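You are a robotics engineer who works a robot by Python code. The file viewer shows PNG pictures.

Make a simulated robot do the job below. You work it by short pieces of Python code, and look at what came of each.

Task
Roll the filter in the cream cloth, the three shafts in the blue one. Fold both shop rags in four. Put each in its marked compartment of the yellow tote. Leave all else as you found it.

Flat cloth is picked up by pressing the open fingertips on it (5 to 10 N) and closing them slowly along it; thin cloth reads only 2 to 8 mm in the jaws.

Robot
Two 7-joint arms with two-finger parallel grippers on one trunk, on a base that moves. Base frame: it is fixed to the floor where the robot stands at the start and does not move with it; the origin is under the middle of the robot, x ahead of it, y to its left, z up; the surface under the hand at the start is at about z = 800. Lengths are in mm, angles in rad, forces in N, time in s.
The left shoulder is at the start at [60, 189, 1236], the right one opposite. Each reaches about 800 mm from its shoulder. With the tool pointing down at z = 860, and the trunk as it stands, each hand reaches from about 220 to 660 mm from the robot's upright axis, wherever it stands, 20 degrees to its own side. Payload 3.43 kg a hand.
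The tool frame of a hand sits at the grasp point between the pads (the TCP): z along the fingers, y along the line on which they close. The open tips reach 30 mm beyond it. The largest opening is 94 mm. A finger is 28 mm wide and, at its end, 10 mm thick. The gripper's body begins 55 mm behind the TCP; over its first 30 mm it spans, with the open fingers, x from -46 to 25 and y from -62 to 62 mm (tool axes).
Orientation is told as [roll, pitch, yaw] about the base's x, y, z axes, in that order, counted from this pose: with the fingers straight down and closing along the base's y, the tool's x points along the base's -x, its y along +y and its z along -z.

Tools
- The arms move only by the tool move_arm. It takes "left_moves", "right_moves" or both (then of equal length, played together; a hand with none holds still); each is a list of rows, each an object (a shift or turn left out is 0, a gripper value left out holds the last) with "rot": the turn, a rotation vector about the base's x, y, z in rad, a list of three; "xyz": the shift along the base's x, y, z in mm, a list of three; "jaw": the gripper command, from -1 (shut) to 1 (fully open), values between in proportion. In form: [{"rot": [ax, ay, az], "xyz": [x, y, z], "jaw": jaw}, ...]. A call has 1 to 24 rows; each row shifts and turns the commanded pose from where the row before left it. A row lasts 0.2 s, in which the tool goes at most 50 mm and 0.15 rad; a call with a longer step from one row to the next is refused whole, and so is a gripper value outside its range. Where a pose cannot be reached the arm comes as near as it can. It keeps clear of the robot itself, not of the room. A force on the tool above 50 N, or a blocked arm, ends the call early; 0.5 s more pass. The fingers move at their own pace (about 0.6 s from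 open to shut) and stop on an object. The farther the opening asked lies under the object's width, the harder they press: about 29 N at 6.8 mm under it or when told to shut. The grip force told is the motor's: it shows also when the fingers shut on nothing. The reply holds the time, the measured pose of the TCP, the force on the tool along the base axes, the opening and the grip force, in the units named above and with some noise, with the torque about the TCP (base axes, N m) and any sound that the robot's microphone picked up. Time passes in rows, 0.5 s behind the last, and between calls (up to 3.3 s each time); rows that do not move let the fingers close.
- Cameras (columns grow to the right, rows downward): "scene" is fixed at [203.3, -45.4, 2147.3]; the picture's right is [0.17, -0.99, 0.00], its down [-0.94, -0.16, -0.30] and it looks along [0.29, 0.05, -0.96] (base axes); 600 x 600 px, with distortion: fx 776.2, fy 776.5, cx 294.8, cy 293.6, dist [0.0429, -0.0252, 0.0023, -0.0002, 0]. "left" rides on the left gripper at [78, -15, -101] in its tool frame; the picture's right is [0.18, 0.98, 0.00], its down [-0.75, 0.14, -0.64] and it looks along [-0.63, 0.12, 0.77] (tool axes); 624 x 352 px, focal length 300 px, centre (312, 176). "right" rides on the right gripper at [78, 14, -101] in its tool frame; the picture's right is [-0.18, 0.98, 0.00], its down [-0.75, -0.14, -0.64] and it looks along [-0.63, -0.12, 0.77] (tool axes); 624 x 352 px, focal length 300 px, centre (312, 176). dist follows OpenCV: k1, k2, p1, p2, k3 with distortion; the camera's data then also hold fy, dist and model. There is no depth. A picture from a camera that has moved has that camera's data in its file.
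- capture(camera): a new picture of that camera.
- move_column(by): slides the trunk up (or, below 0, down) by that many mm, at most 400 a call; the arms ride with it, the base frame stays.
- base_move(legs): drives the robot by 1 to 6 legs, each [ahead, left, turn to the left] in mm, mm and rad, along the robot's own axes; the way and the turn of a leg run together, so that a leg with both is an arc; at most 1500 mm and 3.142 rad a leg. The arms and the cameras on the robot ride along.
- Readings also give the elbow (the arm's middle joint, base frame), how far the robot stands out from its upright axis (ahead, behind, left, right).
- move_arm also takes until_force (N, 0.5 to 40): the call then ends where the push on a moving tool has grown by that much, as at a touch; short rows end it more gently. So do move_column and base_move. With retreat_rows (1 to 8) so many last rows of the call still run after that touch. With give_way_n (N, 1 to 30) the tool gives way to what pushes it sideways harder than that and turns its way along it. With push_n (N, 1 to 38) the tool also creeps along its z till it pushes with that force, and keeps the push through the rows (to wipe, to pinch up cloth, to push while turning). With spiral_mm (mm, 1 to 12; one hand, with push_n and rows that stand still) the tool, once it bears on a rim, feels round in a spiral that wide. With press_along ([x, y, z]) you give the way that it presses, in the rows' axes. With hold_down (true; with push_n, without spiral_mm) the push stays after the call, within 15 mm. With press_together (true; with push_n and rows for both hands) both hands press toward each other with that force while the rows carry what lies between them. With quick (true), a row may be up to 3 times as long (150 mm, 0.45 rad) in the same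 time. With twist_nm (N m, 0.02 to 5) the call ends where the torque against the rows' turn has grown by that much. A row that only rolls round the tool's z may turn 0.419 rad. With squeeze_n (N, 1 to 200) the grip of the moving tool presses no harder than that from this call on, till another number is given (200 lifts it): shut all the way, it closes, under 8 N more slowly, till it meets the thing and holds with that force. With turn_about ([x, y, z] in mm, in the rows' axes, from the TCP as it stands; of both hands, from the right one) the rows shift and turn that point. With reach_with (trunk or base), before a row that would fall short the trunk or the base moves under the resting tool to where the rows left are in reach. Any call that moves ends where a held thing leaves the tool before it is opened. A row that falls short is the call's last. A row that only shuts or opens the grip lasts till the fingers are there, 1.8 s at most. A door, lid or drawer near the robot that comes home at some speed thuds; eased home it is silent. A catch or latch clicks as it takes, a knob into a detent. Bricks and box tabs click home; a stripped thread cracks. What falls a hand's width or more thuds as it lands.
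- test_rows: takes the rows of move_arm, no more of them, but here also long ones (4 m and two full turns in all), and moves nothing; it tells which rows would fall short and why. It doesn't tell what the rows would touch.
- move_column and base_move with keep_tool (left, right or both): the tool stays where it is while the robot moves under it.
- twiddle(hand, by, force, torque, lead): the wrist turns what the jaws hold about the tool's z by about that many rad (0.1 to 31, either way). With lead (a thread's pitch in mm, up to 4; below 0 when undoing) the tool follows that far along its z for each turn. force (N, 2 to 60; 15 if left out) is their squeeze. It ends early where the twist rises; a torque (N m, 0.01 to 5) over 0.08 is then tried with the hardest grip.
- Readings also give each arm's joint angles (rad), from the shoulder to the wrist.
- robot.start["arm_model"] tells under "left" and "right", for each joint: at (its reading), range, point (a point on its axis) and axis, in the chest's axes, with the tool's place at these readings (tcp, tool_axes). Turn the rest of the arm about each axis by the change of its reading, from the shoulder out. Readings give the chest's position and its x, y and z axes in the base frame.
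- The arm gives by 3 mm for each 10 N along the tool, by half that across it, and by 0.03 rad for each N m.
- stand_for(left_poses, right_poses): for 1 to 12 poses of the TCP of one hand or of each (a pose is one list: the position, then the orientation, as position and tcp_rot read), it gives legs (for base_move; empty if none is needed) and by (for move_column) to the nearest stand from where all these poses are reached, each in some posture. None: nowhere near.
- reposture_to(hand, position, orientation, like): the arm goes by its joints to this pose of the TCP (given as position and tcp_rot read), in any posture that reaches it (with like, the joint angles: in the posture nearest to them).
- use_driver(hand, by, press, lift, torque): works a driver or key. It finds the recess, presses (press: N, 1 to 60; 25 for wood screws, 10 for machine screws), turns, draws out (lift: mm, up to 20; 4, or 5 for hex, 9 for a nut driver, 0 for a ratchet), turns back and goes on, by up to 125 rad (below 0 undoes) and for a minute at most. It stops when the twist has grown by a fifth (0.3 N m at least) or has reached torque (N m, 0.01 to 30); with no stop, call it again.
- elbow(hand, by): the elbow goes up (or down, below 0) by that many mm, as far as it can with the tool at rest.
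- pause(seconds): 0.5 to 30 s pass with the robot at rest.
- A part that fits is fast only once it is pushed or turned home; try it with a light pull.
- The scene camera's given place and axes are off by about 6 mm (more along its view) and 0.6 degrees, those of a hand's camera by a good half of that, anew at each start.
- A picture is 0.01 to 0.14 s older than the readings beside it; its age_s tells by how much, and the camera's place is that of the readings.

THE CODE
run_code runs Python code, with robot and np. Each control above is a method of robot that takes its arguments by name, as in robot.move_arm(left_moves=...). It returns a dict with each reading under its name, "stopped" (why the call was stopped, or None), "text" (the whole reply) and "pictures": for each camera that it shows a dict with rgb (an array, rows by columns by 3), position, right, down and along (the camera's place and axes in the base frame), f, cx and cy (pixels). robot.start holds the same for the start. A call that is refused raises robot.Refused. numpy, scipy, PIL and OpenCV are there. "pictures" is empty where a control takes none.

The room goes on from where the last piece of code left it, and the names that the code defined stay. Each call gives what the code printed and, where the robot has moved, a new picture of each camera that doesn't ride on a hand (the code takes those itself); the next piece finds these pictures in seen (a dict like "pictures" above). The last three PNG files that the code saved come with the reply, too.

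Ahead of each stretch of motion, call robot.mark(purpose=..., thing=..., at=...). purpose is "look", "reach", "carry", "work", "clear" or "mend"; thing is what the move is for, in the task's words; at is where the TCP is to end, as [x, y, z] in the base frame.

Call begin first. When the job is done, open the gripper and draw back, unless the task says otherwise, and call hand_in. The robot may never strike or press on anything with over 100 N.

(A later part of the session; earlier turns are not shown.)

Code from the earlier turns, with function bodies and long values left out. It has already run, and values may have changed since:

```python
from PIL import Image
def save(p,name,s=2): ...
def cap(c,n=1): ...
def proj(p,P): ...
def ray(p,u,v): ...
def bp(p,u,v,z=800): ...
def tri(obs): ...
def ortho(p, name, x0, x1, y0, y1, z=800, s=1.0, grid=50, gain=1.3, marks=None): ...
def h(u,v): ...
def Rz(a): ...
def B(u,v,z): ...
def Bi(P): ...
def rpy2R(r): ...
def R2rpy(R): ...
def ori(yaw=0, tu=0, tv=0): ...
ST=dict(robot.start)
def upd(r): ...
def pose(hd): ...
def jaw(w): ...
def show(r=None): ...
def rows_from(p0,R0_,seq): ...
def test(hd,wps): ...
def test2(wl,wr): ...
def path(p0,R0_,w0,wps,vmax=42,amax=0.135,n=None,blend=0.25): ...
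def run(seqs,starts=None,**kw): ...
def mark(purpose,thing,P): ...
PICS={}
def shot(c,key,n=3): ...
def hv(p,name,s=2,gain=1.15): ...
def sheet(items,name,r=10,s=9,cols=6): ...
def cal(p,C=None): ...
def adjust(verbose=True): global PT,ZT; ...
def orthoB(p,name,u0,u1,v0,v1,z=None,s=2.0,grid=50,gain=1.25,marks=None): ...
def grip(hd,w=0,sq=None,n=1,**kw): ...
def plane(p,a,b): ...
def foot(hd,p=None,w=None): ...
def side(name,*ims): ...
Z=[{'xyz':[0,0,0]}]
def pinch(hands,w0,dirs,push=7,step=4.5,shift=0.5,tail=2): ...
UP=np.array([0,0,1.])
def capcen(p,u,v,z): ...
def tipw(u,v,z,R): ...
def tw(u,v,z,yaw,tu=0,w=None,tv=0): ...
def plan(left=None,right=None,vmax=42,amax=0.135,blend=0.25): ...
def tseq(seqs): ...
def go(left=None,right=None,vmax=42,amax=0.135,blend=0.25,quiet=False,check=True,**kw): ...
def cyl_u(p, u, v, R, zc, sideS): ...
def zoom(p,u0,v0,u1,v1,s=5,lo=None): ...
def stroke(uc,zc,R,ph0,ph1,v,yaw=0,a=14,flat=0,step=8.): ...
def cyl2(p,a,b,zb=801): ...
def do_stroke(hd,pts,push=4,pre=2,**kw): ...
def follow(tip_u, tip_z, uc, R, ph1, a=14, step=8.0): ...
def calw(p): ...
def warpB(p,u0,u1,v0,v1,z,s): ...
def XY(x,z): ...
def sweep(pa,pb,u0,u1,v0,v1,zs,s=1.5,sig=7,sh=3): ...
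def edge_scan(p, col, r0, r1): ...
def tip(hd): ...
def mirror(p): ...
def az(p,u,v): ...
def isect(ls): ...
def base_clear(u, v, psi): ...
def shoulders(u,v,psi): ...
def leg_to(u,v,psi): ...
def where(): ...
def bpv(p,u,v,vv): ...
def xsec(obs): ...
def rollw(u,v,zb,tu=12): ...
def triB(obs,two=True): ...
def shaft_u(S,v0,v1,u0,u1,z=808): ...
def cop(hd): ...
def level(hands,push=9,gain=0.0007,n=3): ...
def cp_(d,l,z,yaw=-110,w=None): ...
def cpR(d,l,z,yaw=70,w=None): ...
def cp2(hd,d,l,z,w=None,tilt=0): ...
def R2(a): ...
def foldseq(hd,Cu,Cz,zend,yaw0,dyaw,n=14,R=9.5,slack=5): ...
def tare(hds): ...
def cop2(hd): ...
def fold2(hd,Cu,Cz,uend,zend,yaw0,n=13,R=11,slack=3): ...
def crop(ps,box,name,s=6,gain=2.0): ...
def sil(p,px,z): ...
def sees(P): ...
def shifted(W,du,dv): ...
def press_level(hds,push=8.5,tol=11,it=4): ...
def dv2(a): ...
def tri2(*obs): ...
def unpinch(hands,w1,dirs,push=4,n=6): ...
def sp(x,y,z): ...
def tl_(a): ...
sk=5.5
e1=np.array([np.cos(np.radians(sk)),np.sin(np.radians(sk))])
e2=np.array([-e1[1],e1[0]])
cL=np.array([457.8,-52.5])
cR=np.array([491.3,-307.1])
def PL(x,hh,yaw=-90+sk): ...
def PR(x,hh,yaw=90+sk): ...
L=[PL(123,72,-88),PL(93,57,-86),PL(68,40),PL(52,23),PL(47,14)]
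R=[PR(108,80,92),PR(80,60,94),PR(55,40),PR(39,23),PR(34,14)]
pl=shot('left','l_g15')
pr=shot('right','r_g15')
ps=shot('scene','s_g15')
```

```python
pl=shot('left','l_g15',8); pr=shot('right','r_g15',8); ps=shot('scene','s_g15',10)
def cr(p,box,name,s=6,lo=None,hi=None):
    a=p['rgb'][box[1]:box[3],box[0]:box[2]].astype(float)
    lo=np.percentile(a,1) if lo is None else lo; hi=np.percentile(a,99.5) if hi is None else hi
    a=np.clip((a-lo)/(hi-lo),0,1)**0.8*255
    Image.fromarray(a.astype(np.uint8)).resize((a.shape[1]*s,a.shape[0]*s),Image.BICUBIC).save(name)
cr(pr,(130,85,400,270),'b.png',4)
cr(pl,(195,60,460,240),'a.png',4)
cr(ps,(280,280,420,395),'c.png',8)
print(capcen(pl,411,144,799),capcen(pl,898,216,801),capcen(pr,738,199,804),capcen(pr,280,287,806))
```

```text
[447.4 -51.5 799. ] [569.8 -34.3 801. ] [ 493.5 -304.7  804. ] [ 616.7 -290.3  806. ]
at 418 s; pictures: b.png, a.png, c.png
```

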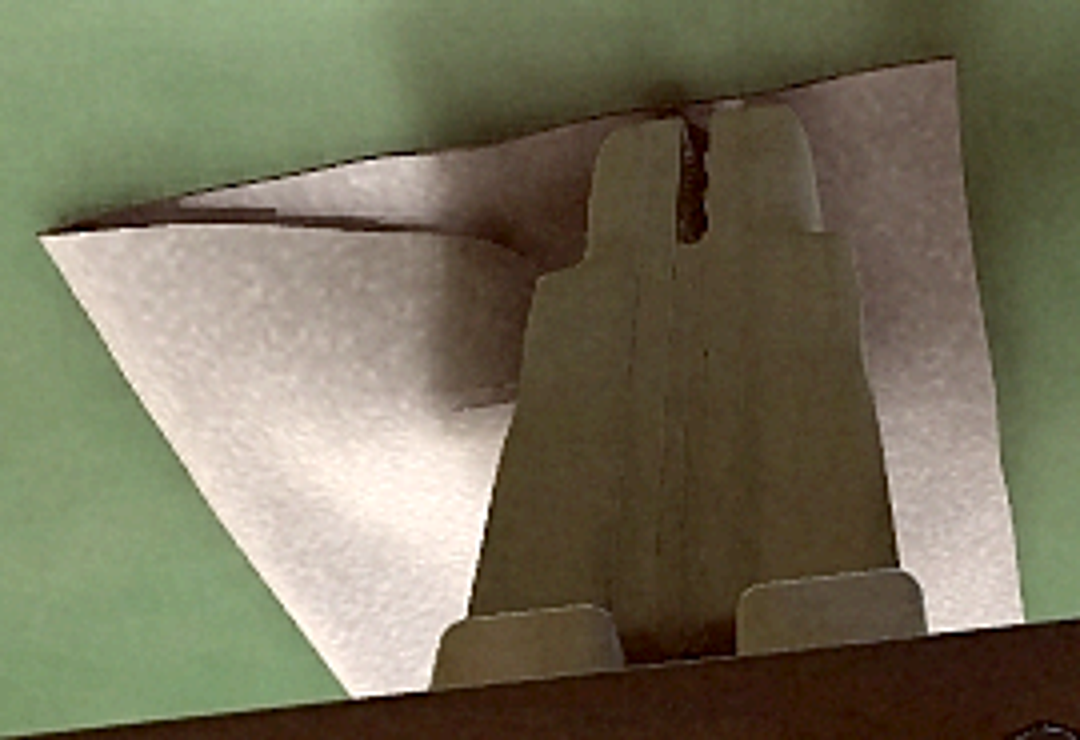

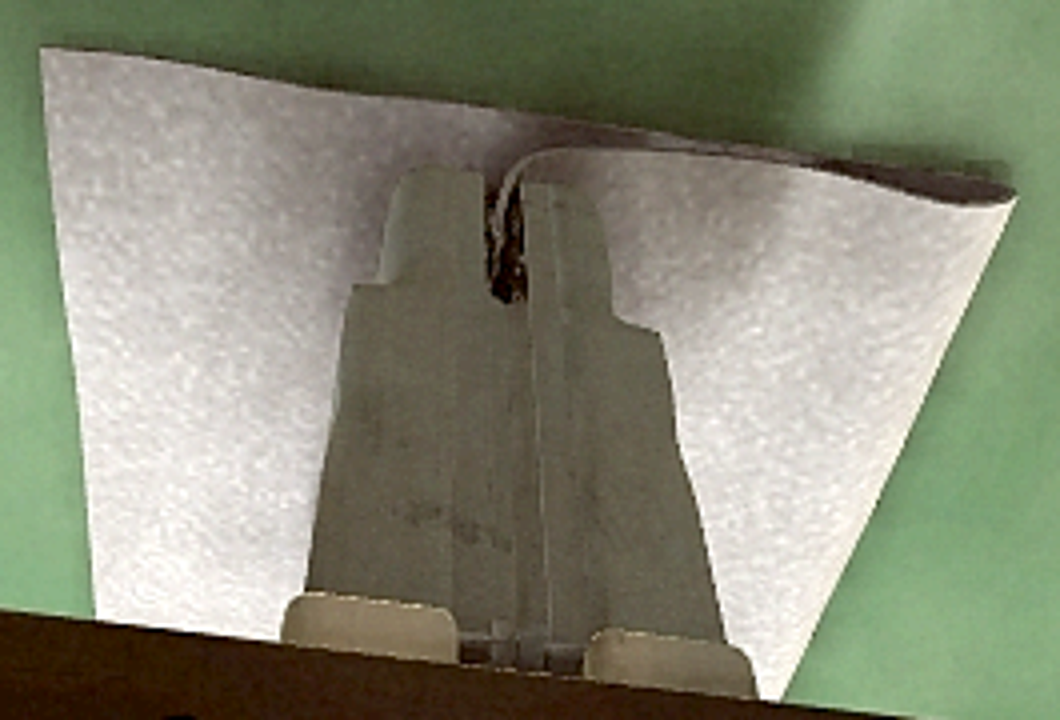

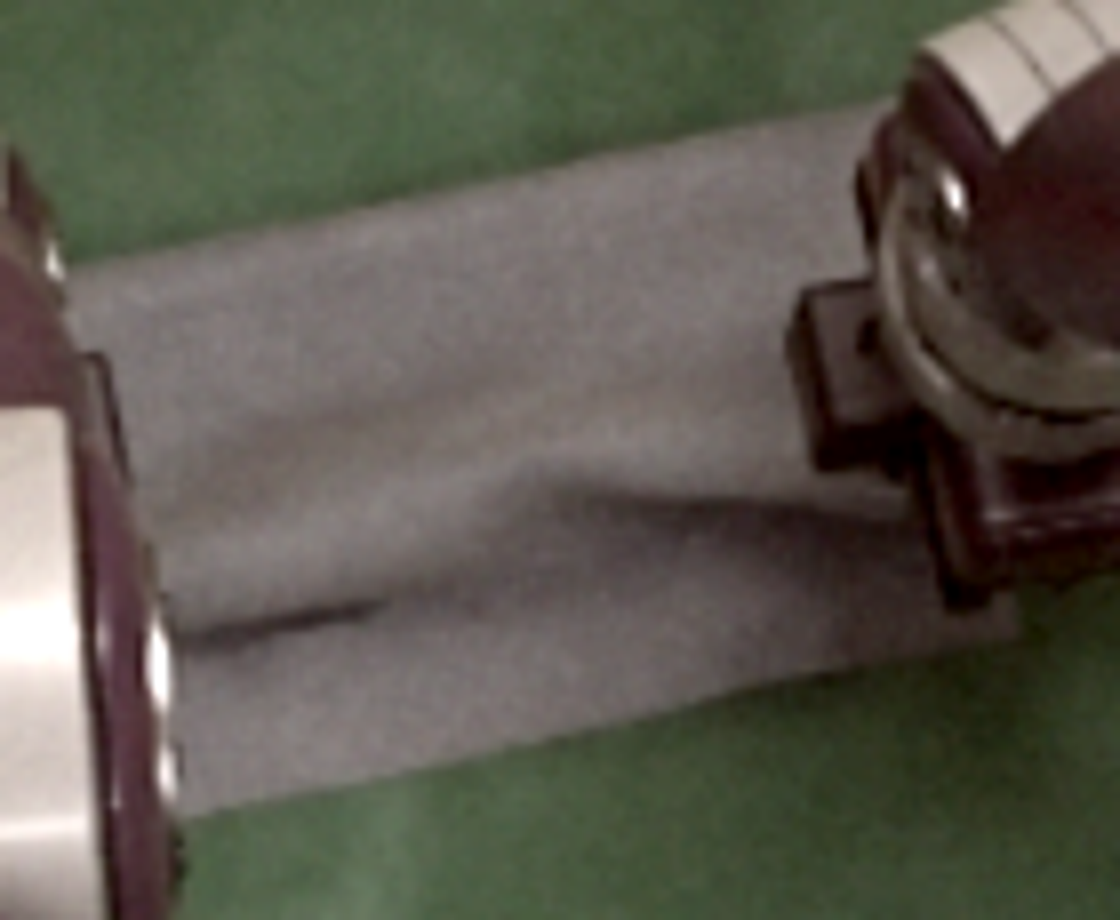

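```python
cr(PICS['l_g13'],(270,60,370,150),'a.png',10)
cr(pl,(270,65,370,150),'b.png',10)
cr(pr,(225,95,345,200),'c.png',9)
```

```text
at 418 s; pictures: a.png, b.png, c.png
```

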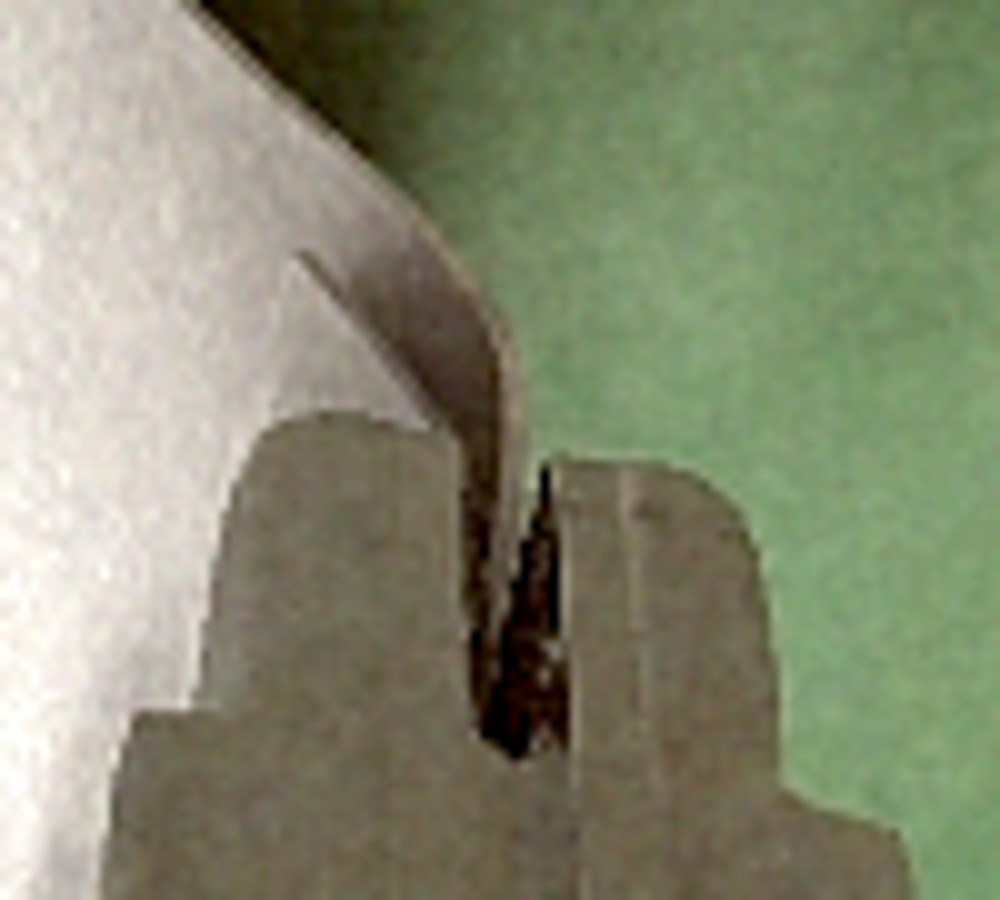

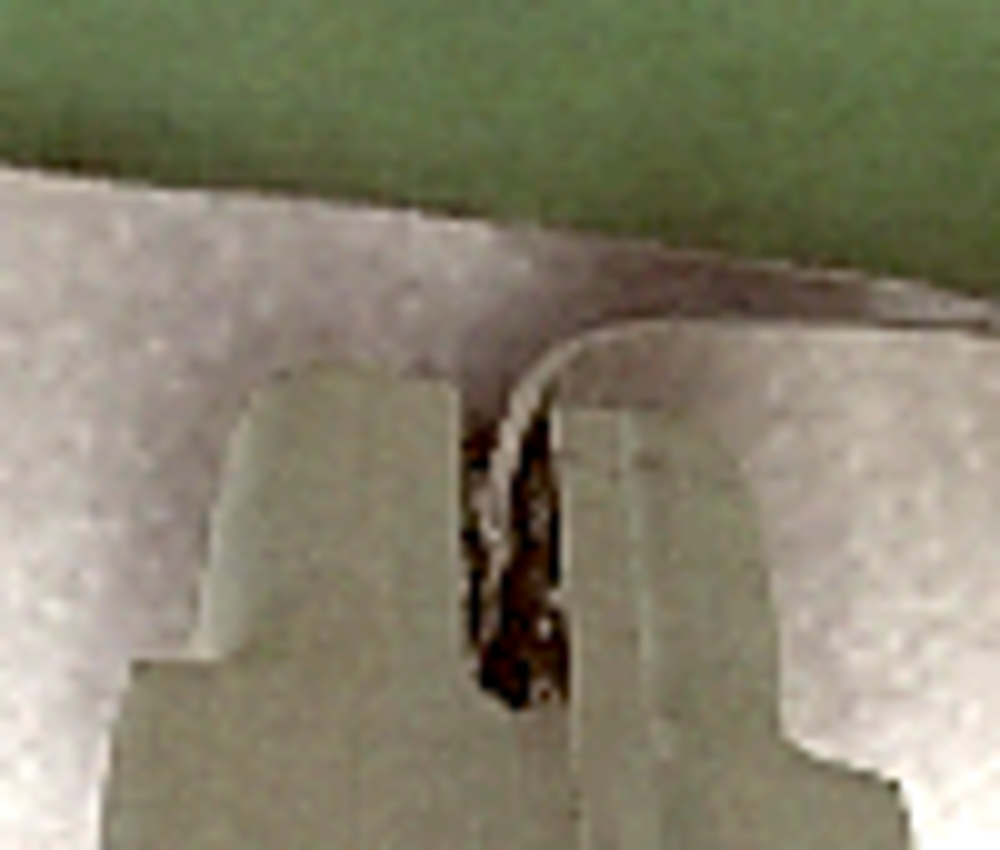

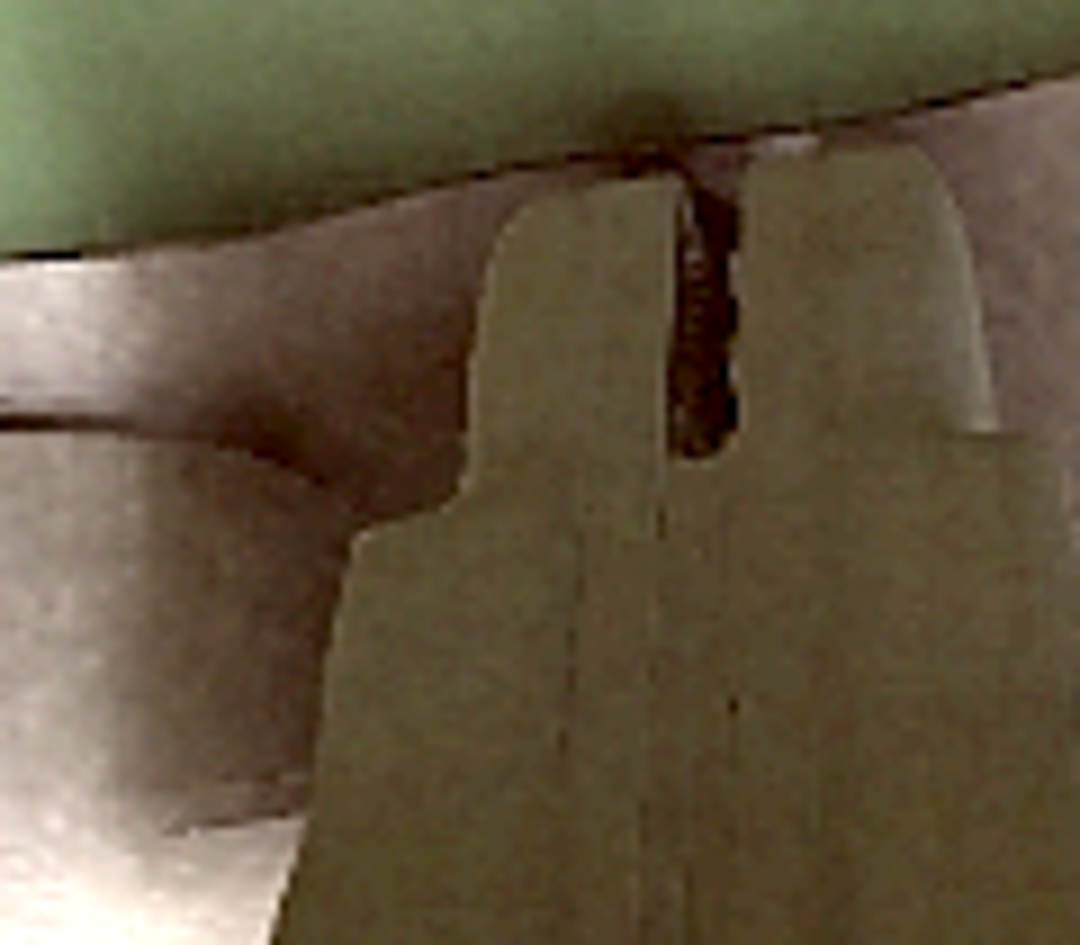

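```python
print(Bi(ori(-82,35)[:,2]), Bi(ori(-82,-35)[:,2]))
sk=8.3; e1=np.array([np.cos(np.radians(sk)),np.sin(np.radians(sk))]); e2=np.array([-e1[1],e1[0]])
cL=np.array([447.4,-51.5]); cR=np.array([493.5,-304.7])
def PL(x,hh,tu=0,ins=12):
    q=cL+x*e1-ins*e2; return tw(q[0],q[1],798+hh,-90+sk,tu=tu,tv=tu*np.sin(np.radians(sk)))
def PR(x,hh,tu=0,ins=10):
    q=cR+x*e1+ins*e2; return tw(q[0],q[1],803+hh,90+sk,tu=tu,tv=tu*np.sin(np.radians(sk)))
for s in (35,-35):
    print(s,Bi(PL(64,34,s)[1][:,2]),Bi(PL(64,34,s)[1][:,0]),tseq(plan([PL(64,34,s)],[PR(42,34,s)])))
```

```text
[ 5.73576436e-01  1.98307639e-17 -8.19152044e-01] [-5.73576436e-01 -1.98307639e-17 -8.19152044e-01]
35 [ 0.57134779  0.08806794 -0.8159692 ] [-0.16823428  0.98568096 -0.0114139 ] every row is in reach
-35 [-0.57134779 -0.08806794 -0.8159692 ] [-0.16823428  0.98568096  0.0114139 ] left hand would fall short: row 4, 5, 6 (row 4: joint 6 at its end (1 is at the shoulder); short by 3.0 mm and 0.052 rad; no clear posture reaches the last pose from here; it does with the base 100.0 mm ahead and 0.0 to the left and the trunk moved by 150.0; it does with the tool turned by [0.105, -0.244, 0.0] rad about the base axes; with reach_with the robot looks for a place from which the rows are in reach)
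right hand would fall short: row 4, 5, 6 (row 4: joint 6 at its end (1 is at the shoulder); short by 6.0 mm and 0.122 rad; no clear posture reaches the last pose from here; it does with the base 200.0 mm ahead and 0.0 to the left; it does with the tool turned by [0.209, -0.489, 0.0] rad about the base axes; with reach_with the robot looks for a place from which the rows are in reach)
at 418 s; pictures: scene
```

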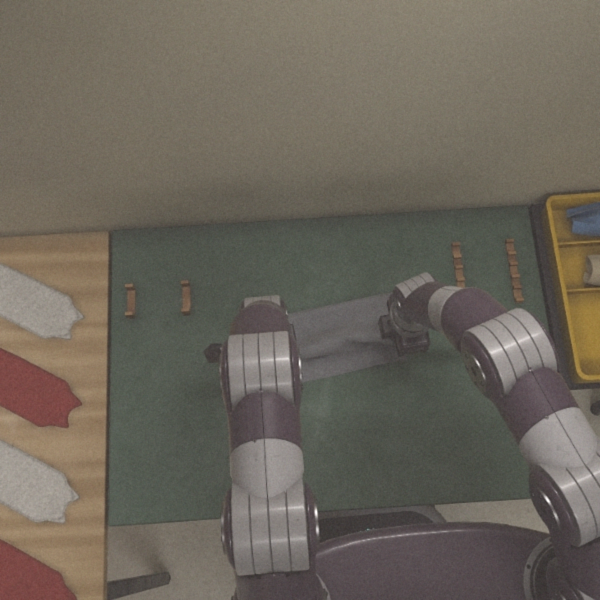

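```python
for s in (-12,-15,-18,-21,-25):
    print(s,tseq(plan([PL(64,34,s)],[PR(42,34,s)]))[:260])
print(ST['trunk travel left (down, up)'],ST['left_joint angles'],ST['right_joint angles'],ST['left_elbow'],ST['right_elbow'])
```

```text
-12 every row is in reach
-15 every row is in reach
-18 right hand would fall short: row 4 (row 4: joint 6 at its end (1 is at the shoulder); short by 3.0 mm and 0.035 rad; no clear posture reaches the last pose from here; it does with the base 100.0 mm ahead and 0.0 to the left; it does with the tool turned by [0.
-21 right hand would fall short: row 4 (row 4: joint 6 at its end (1 is at the shoulder); short by 4.0 mm and 0.052 rad; no clear posture reaches the last pose from here; it does with the base 100.0 mm ahead and 0.0 to the left; it does with the tool turned by [0.
-25 left hand would fall short: row 5 (row 5: joint 6 at its end (1 is at the shoulder); short by 3.0 mm and 0.052 rad; no clear posture reaches the last pose from here; it does with the base 100.0 mm ahead and 0.0 to the left; it does with the tool turned by [0.2
[-743.0, 247.0] [-0.012, 0.702, 0.682, 1.381, -0.003, 0.379, -1.477] [-0.33, 0.815, 0.55, 1.299, -0.009, 0.48, -1.311] [376.0, 26.9, 1287.2] [446.0, -249.1, 1277.9]
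at 418 s; pictures: scene
```

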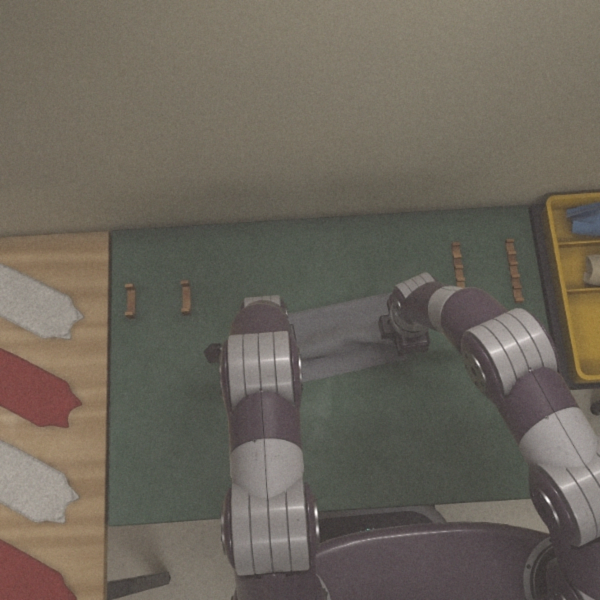

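```python
L=[PL(66,37,-21,ins=11)]; R=[PR(44,37,-15,ins=9)]
mark('mend','grey shop rag',R[-1][0])
go(left=L,right=R,vmax=16)
def look3(k):
    global pl,pr,ps
    pl=shot('left','l_'+k,6); pr=shot('right','r_'+k,6); ps=shot('scene','s_'+k,8)
    cr(pr,(100,40,470,270),'b.png',3); cr(pl,(150,30,520,260),'a.png',3); cr(ps,(270,275,440,400),'c.png',6)
    print(tip('left').round(1),tip('right').round(1))
look3('g16')
```

```text
t 419.7 stopped None
  left uvz [523.9 -50.6 862.8] rpy [-20.9   0.1 -80.8] F [-0.   0.4 -0.1] w 2.6 g 11.7
  right uvz [ 544.4 -288.1  869. ] rpy [15.  -0.2 98.4] F [ 0.6 -0.5  0.1] w 1.8 g 12.8
  > left joints allow a turn about the tool's z of: [1.396, -4.363]
  > right joints allow a turn about the tool's z of: [4.363, -1.571]
[513.3 -52.3 834.8] [ 536.7 -289.2  840. ]
at 420 s; pictures: scene, b.png, a.png, c.png
```

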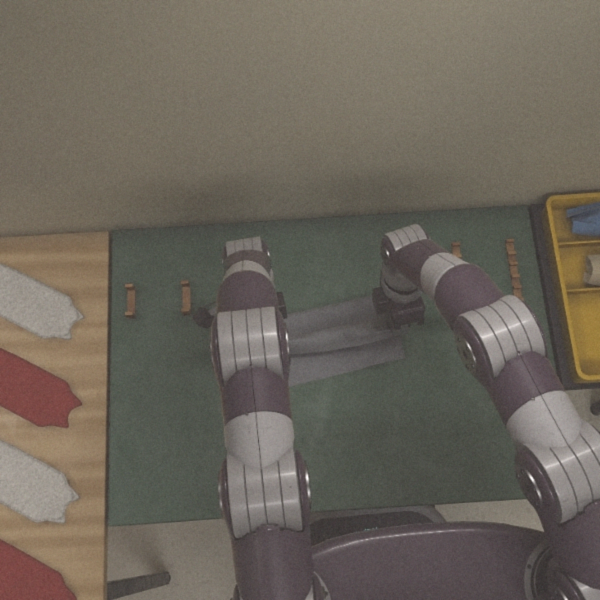

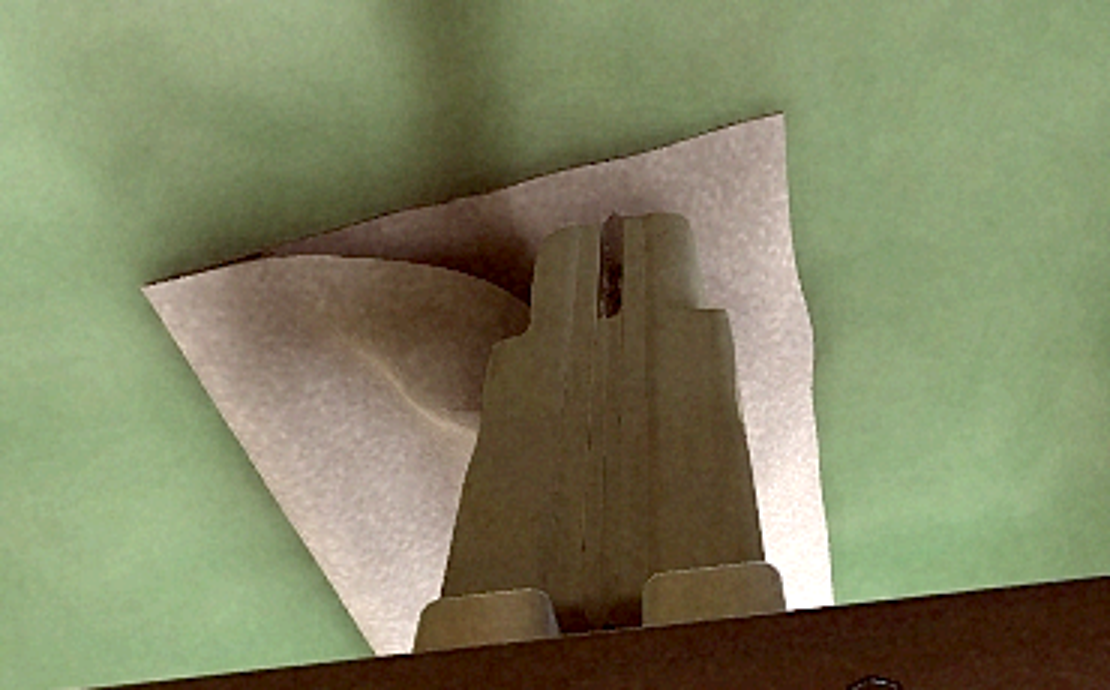

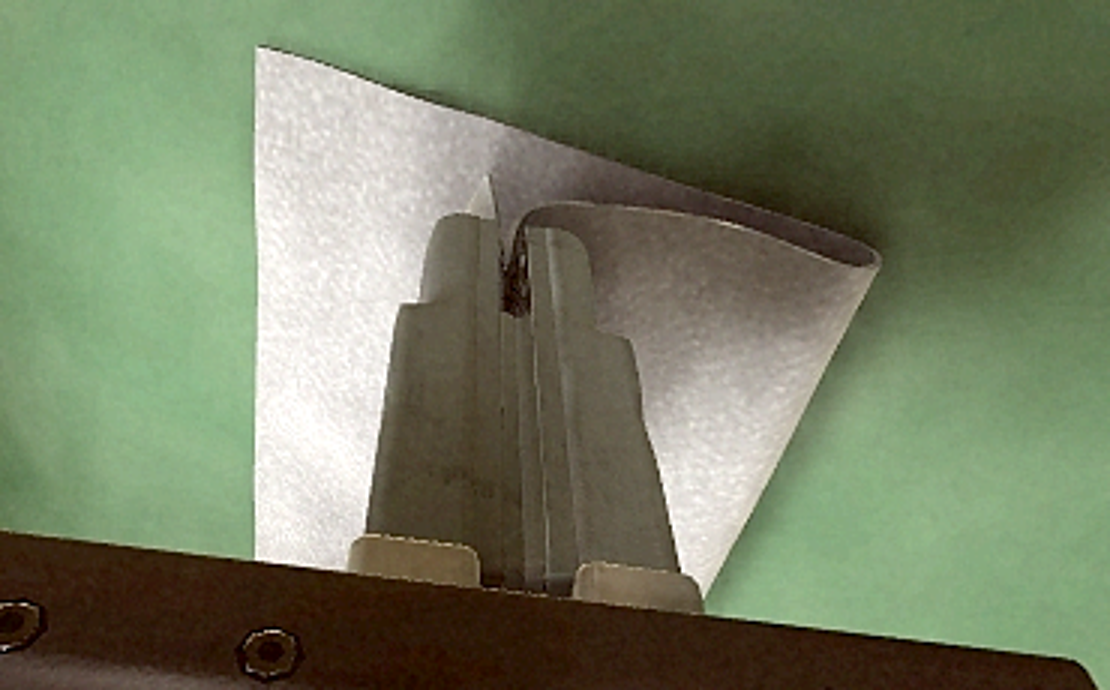

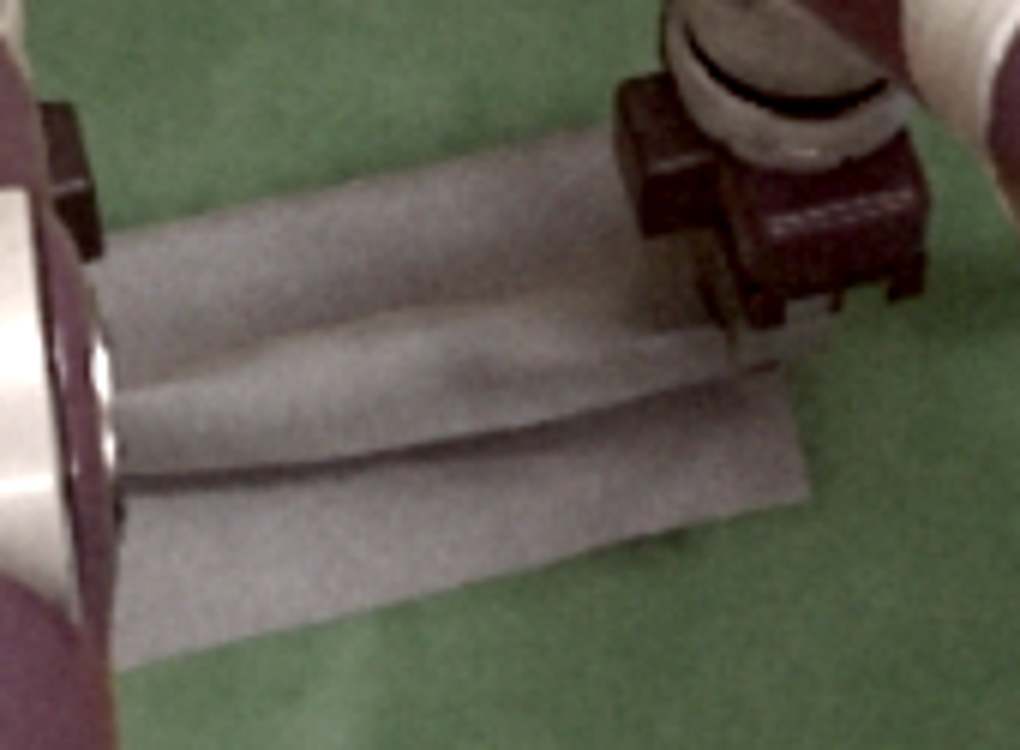

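```python
def cc(p,box,s,x,y,z): return capcen(p,2*(box[0]+x/s),2*(box[1]+y/s),z)
bl=(150,30); br=(100,40)
print(cc(pl,bl,3,257,45,799),cc(pl,bl,3,882,259,803),cc(pr,br,3,783,113,804),cc(pr,br,3,142,287,806))
orthoB(ps,'o1.png',400,660,-360,-40,z=800,s=3,grid=25,gain=1.4)
```

```text
[443.3 -50.  799. ] [568.1 -29.1 803. ] [ 496.8 -302.3  804. ] [ 618.6 -286.3  806. ]
at 420 s; pictures: o1.png
```

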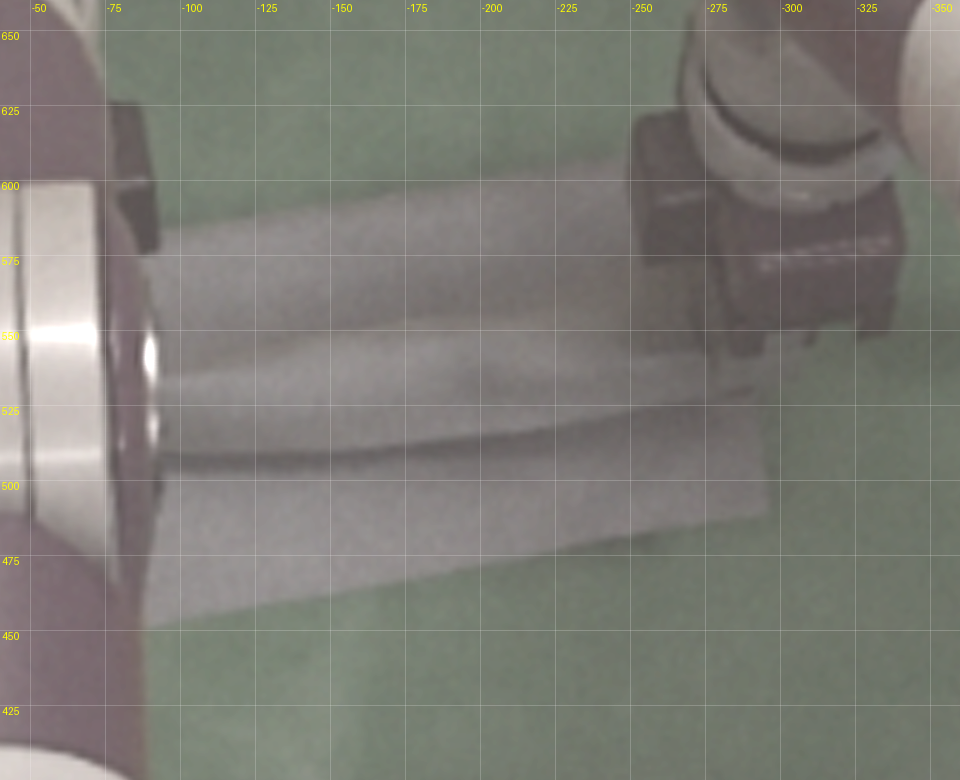

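```python
sk=9.3; e1=np.array([np.cos(np.radians(sk)),np.sin(np.radians(sk))]); e2=np.array([-e1[1],e1[0]])
cL=np.array([443.3,-50.0]); cR=np.array([496.8,-302.3])
L=[PL(58,24,-21,ins=11),PL(56,12,-21,ins=11),PL(55,6,-12,ins=11),PL(54,4,0,ins=11)]
R=[PR(34,24,-14,ins=10),PR(32,12,-14,ins=10),PR(31,6,-8,ins=10),PR(30,4,0,ins=10)]
mark('work','grey shop rag',R[-1][0])
go(left=L,right=R,vmax=10)
look3('g17')
```

```text
t 421.4 stopped None
  left uvz [498.9 -53.  832.6] rpy [ -0.3   0.1 -80.8] F [-0.2  0.  -0.1] w 2.6 g 10.5
  right uvz [ 524.6 -287.9  837.5] rpy [-0.1 -0.3 99.8] F [ 0.2 -0.3  0.9] w 1.8 g 13.3
  > left joints allow a turn about the tool's z of: [1.571, -4.363]
  > right joints allow a turn about the tool's z of: [4.363, -1.571]
[498.7 -53.  802.6] [ 524.7 -287.8  807.5]
at 421 s; pictures: scene, b.png, a.png, c.png
```

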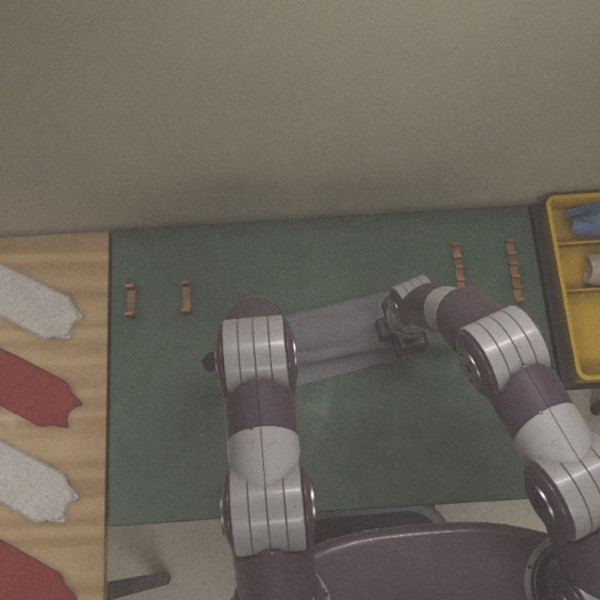

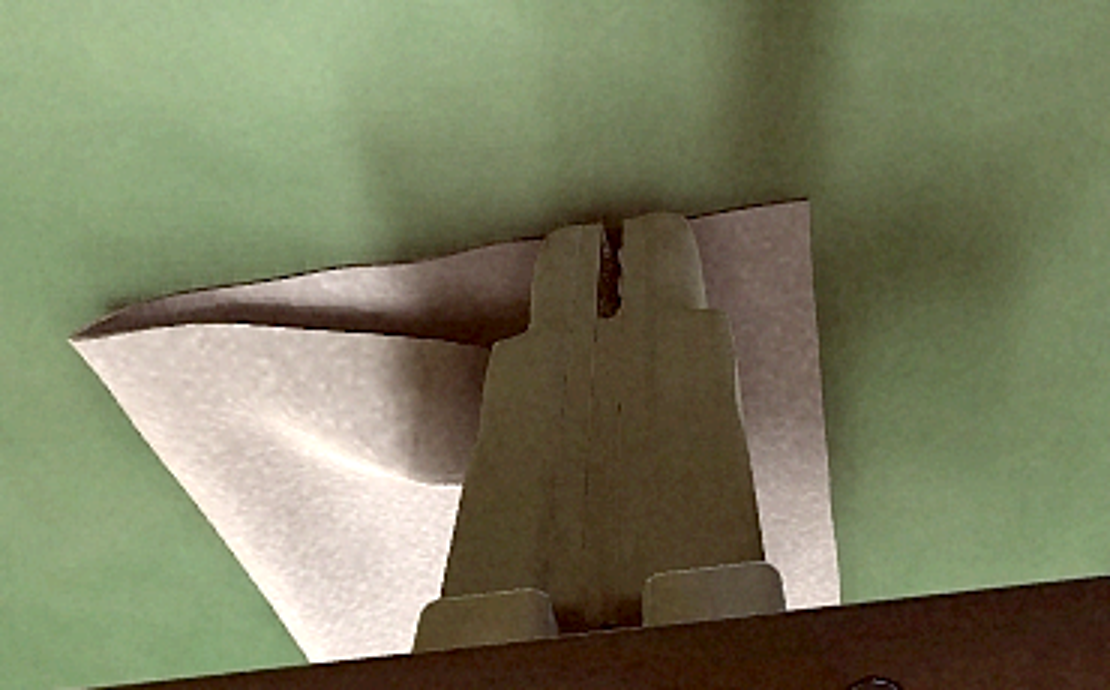

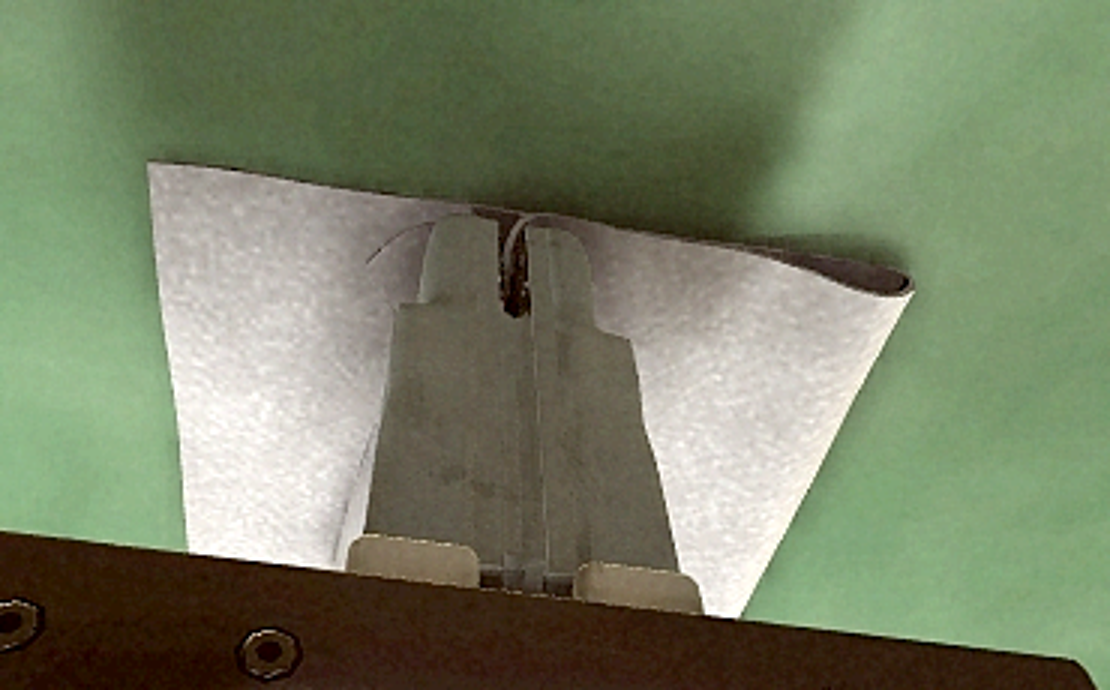

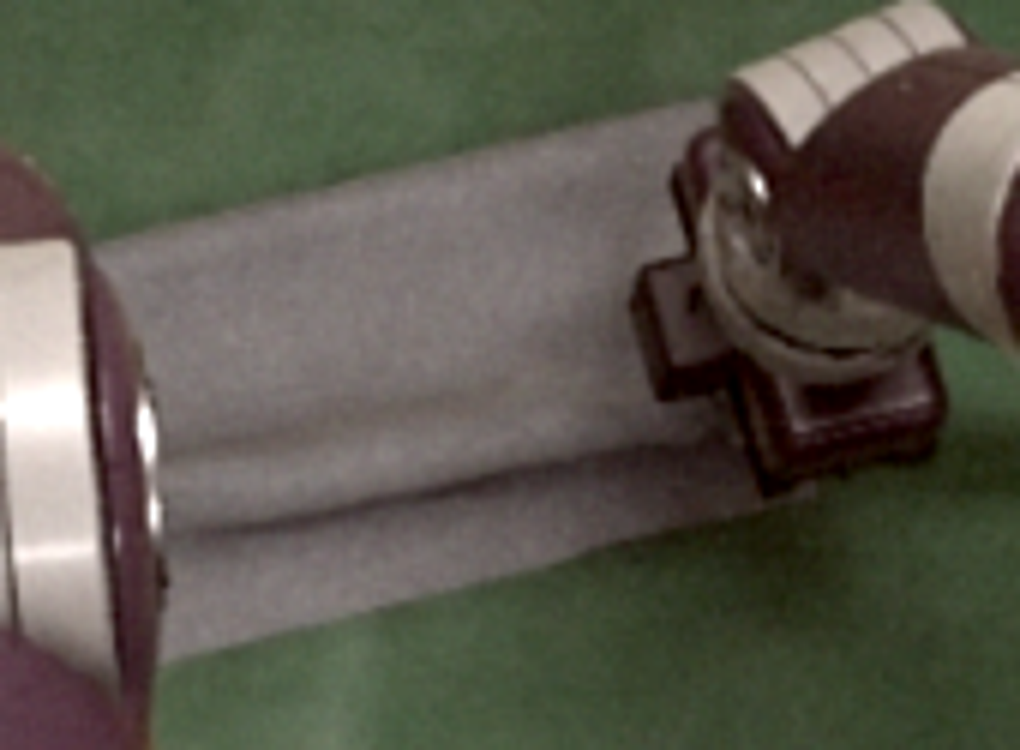

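```python
E1=B(e1[0],e1[1],0)-B(0,0,0); E2=B(e2[0],e2[1],0)-B(0,0,0)
tare(['left','right'])
mark('work','grey shop rag',pose('left')[0]-E1*18-UP*4)
r=upd(robot.move_arm(left_moves=[{'xyz':[0,0,-3.0]}]+Z*2,push_n=4.5)); show(r); print(cop2('left'))
unpinch(['left'],38,{'left':-E1},push=4.5,n=8); print(cop2('left'))
look3('g18')
```

```text
t 422.2 stopped None
  left uvz [499.3 -52.5 829.8] rpy [ -0.4   0.  -80.8] F [-0.9 -0.7  4.8] w 2.6 g 11.4
  right uvz [ 524.7 -288.1  837.5] rpy [ 0.  -0.2 99.8] F [ 0.3 -0.2  0.6] w 1.8 g 12.9
  > left joints allow a turn about the tool's z of: [1.571, -4.363]
(-3.9, -2.5, 4.9)
t 424.2 stopped None
  left uvz [483.6 -55.5 829.9] rpy [ -0.1   0.1 -80.5] F [1.  0.4 4. ] w 37.4 g 0.0
  right uvz [ 524.8 -287.9  837.6] rpy [ 0.  -0.2 99.8] F [ 0.3 -0.3  0.7] w 1.8 g 13.5
  > left joints allow a turn about the tool's z of: [1.571, -4.363]
(-10.6, -23.7, 4.1)
[483.5 -55.4 799.9] [ 524.8 -287.8  807.6]
at 424 s; pictures: scene, b.png, a.png, c.png
```

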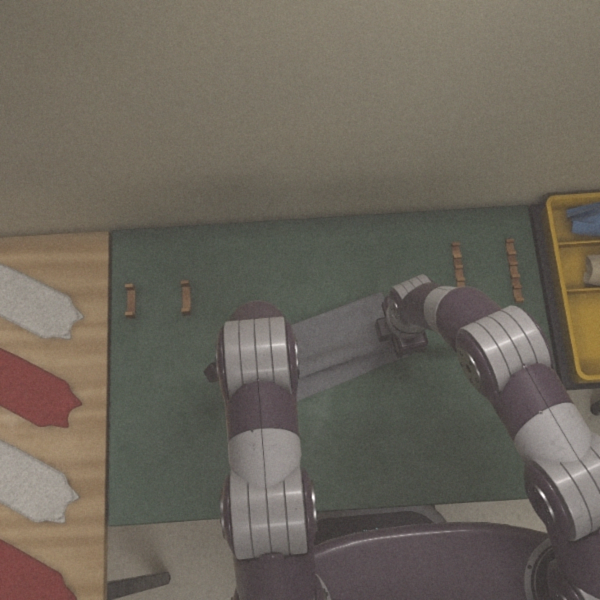

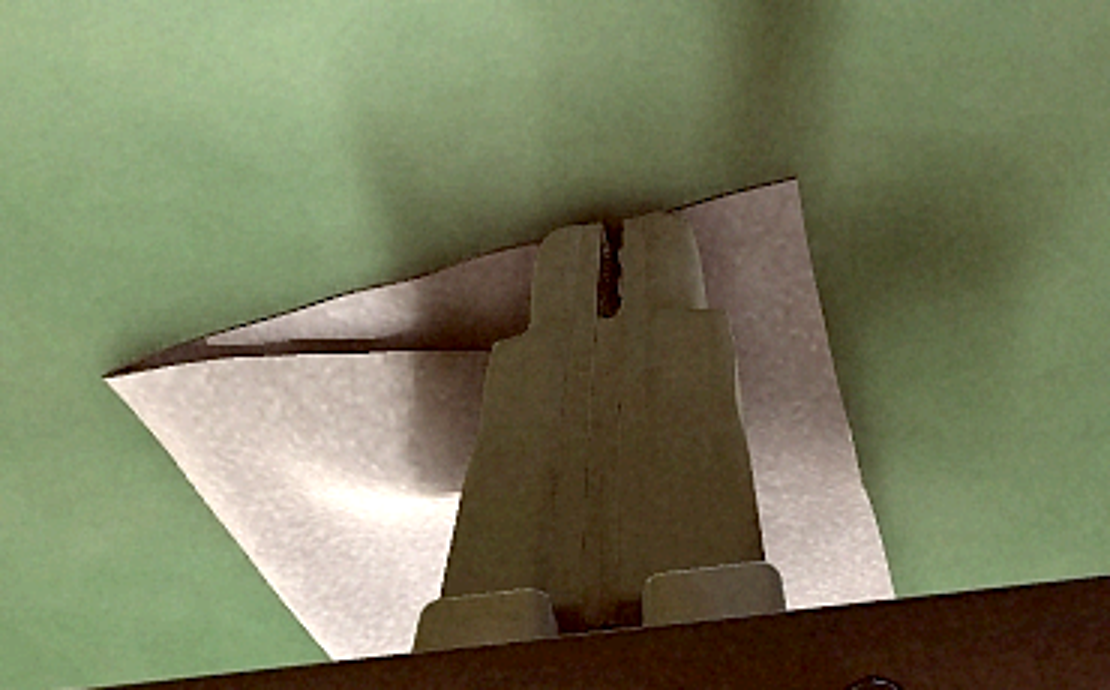

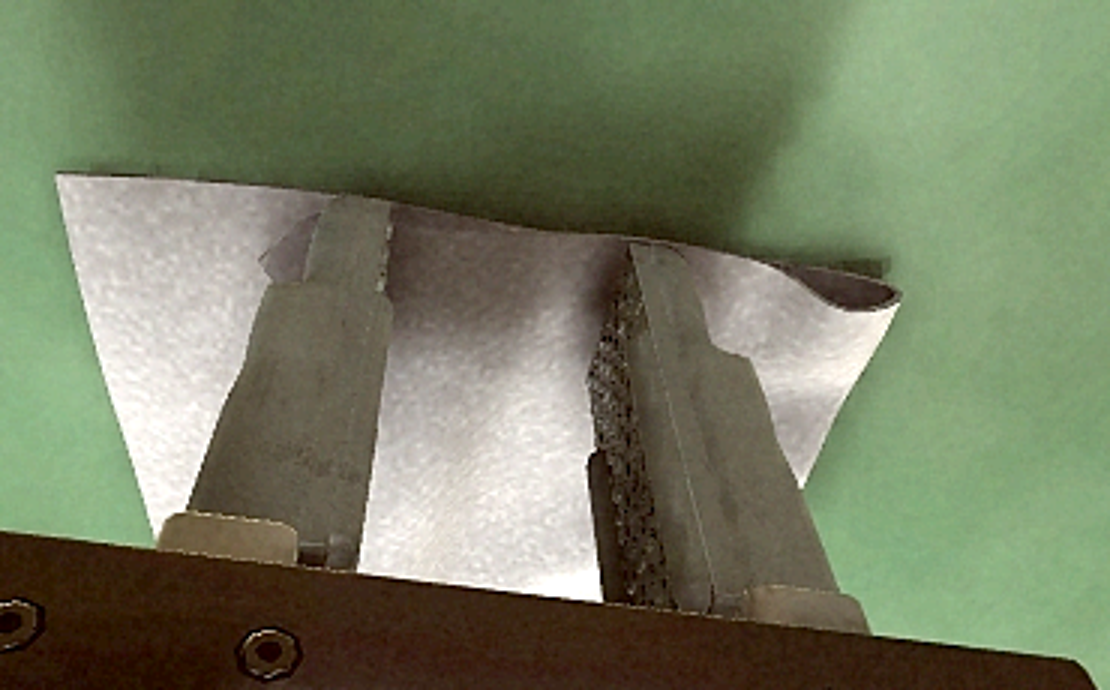

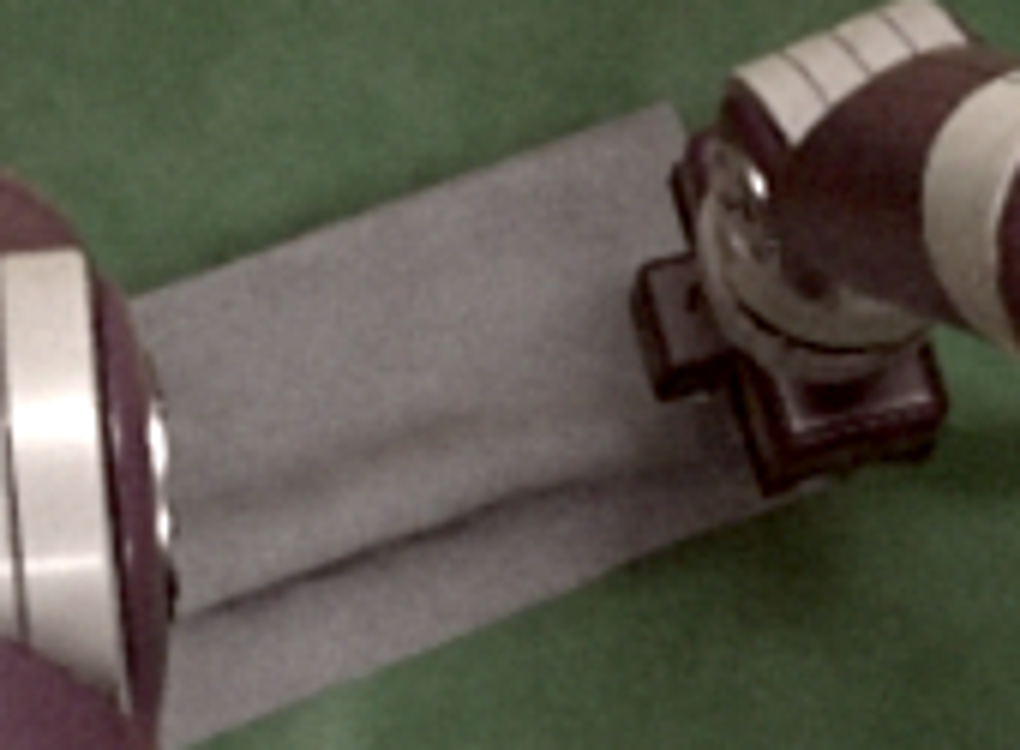

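```python
a=cc(pl,bl,3,57,174,799); b=cc(pl,bl,3,902,293,803); c=cc(pl,bl,3,260,262,808); d=cc(pl,bl,3,340,200,800)
print(a,b,c,d,np.linalg.norm((b-a)[:2]),np.linalg.norm((b-c)[:2]))
a2=cc(pr,br,3,797,178,804); b2=cc(pr,br,3,103,377,806); print(a2,b2,np.linalg.norm((b2-a2)[:2]))
orthoB(ps,'o1.png',400,660,-360,-40,z=800,s=3,grid=25,gain=1.4); hv(pl,'a.png',gain=1.5)
```

```text
[412.8 -58.5 799. ] [544.6 -29.9 803. ] [445.7 -57.2 808. ] [454.7 -47.2 800. ] 134.86734222931807 102.59873293564598
[ 499.3 -305.9  804. ] [ 619.3 -269.8  806. ] 125.31244950123664
at 424 s; pictures: o1.png, a.png
```

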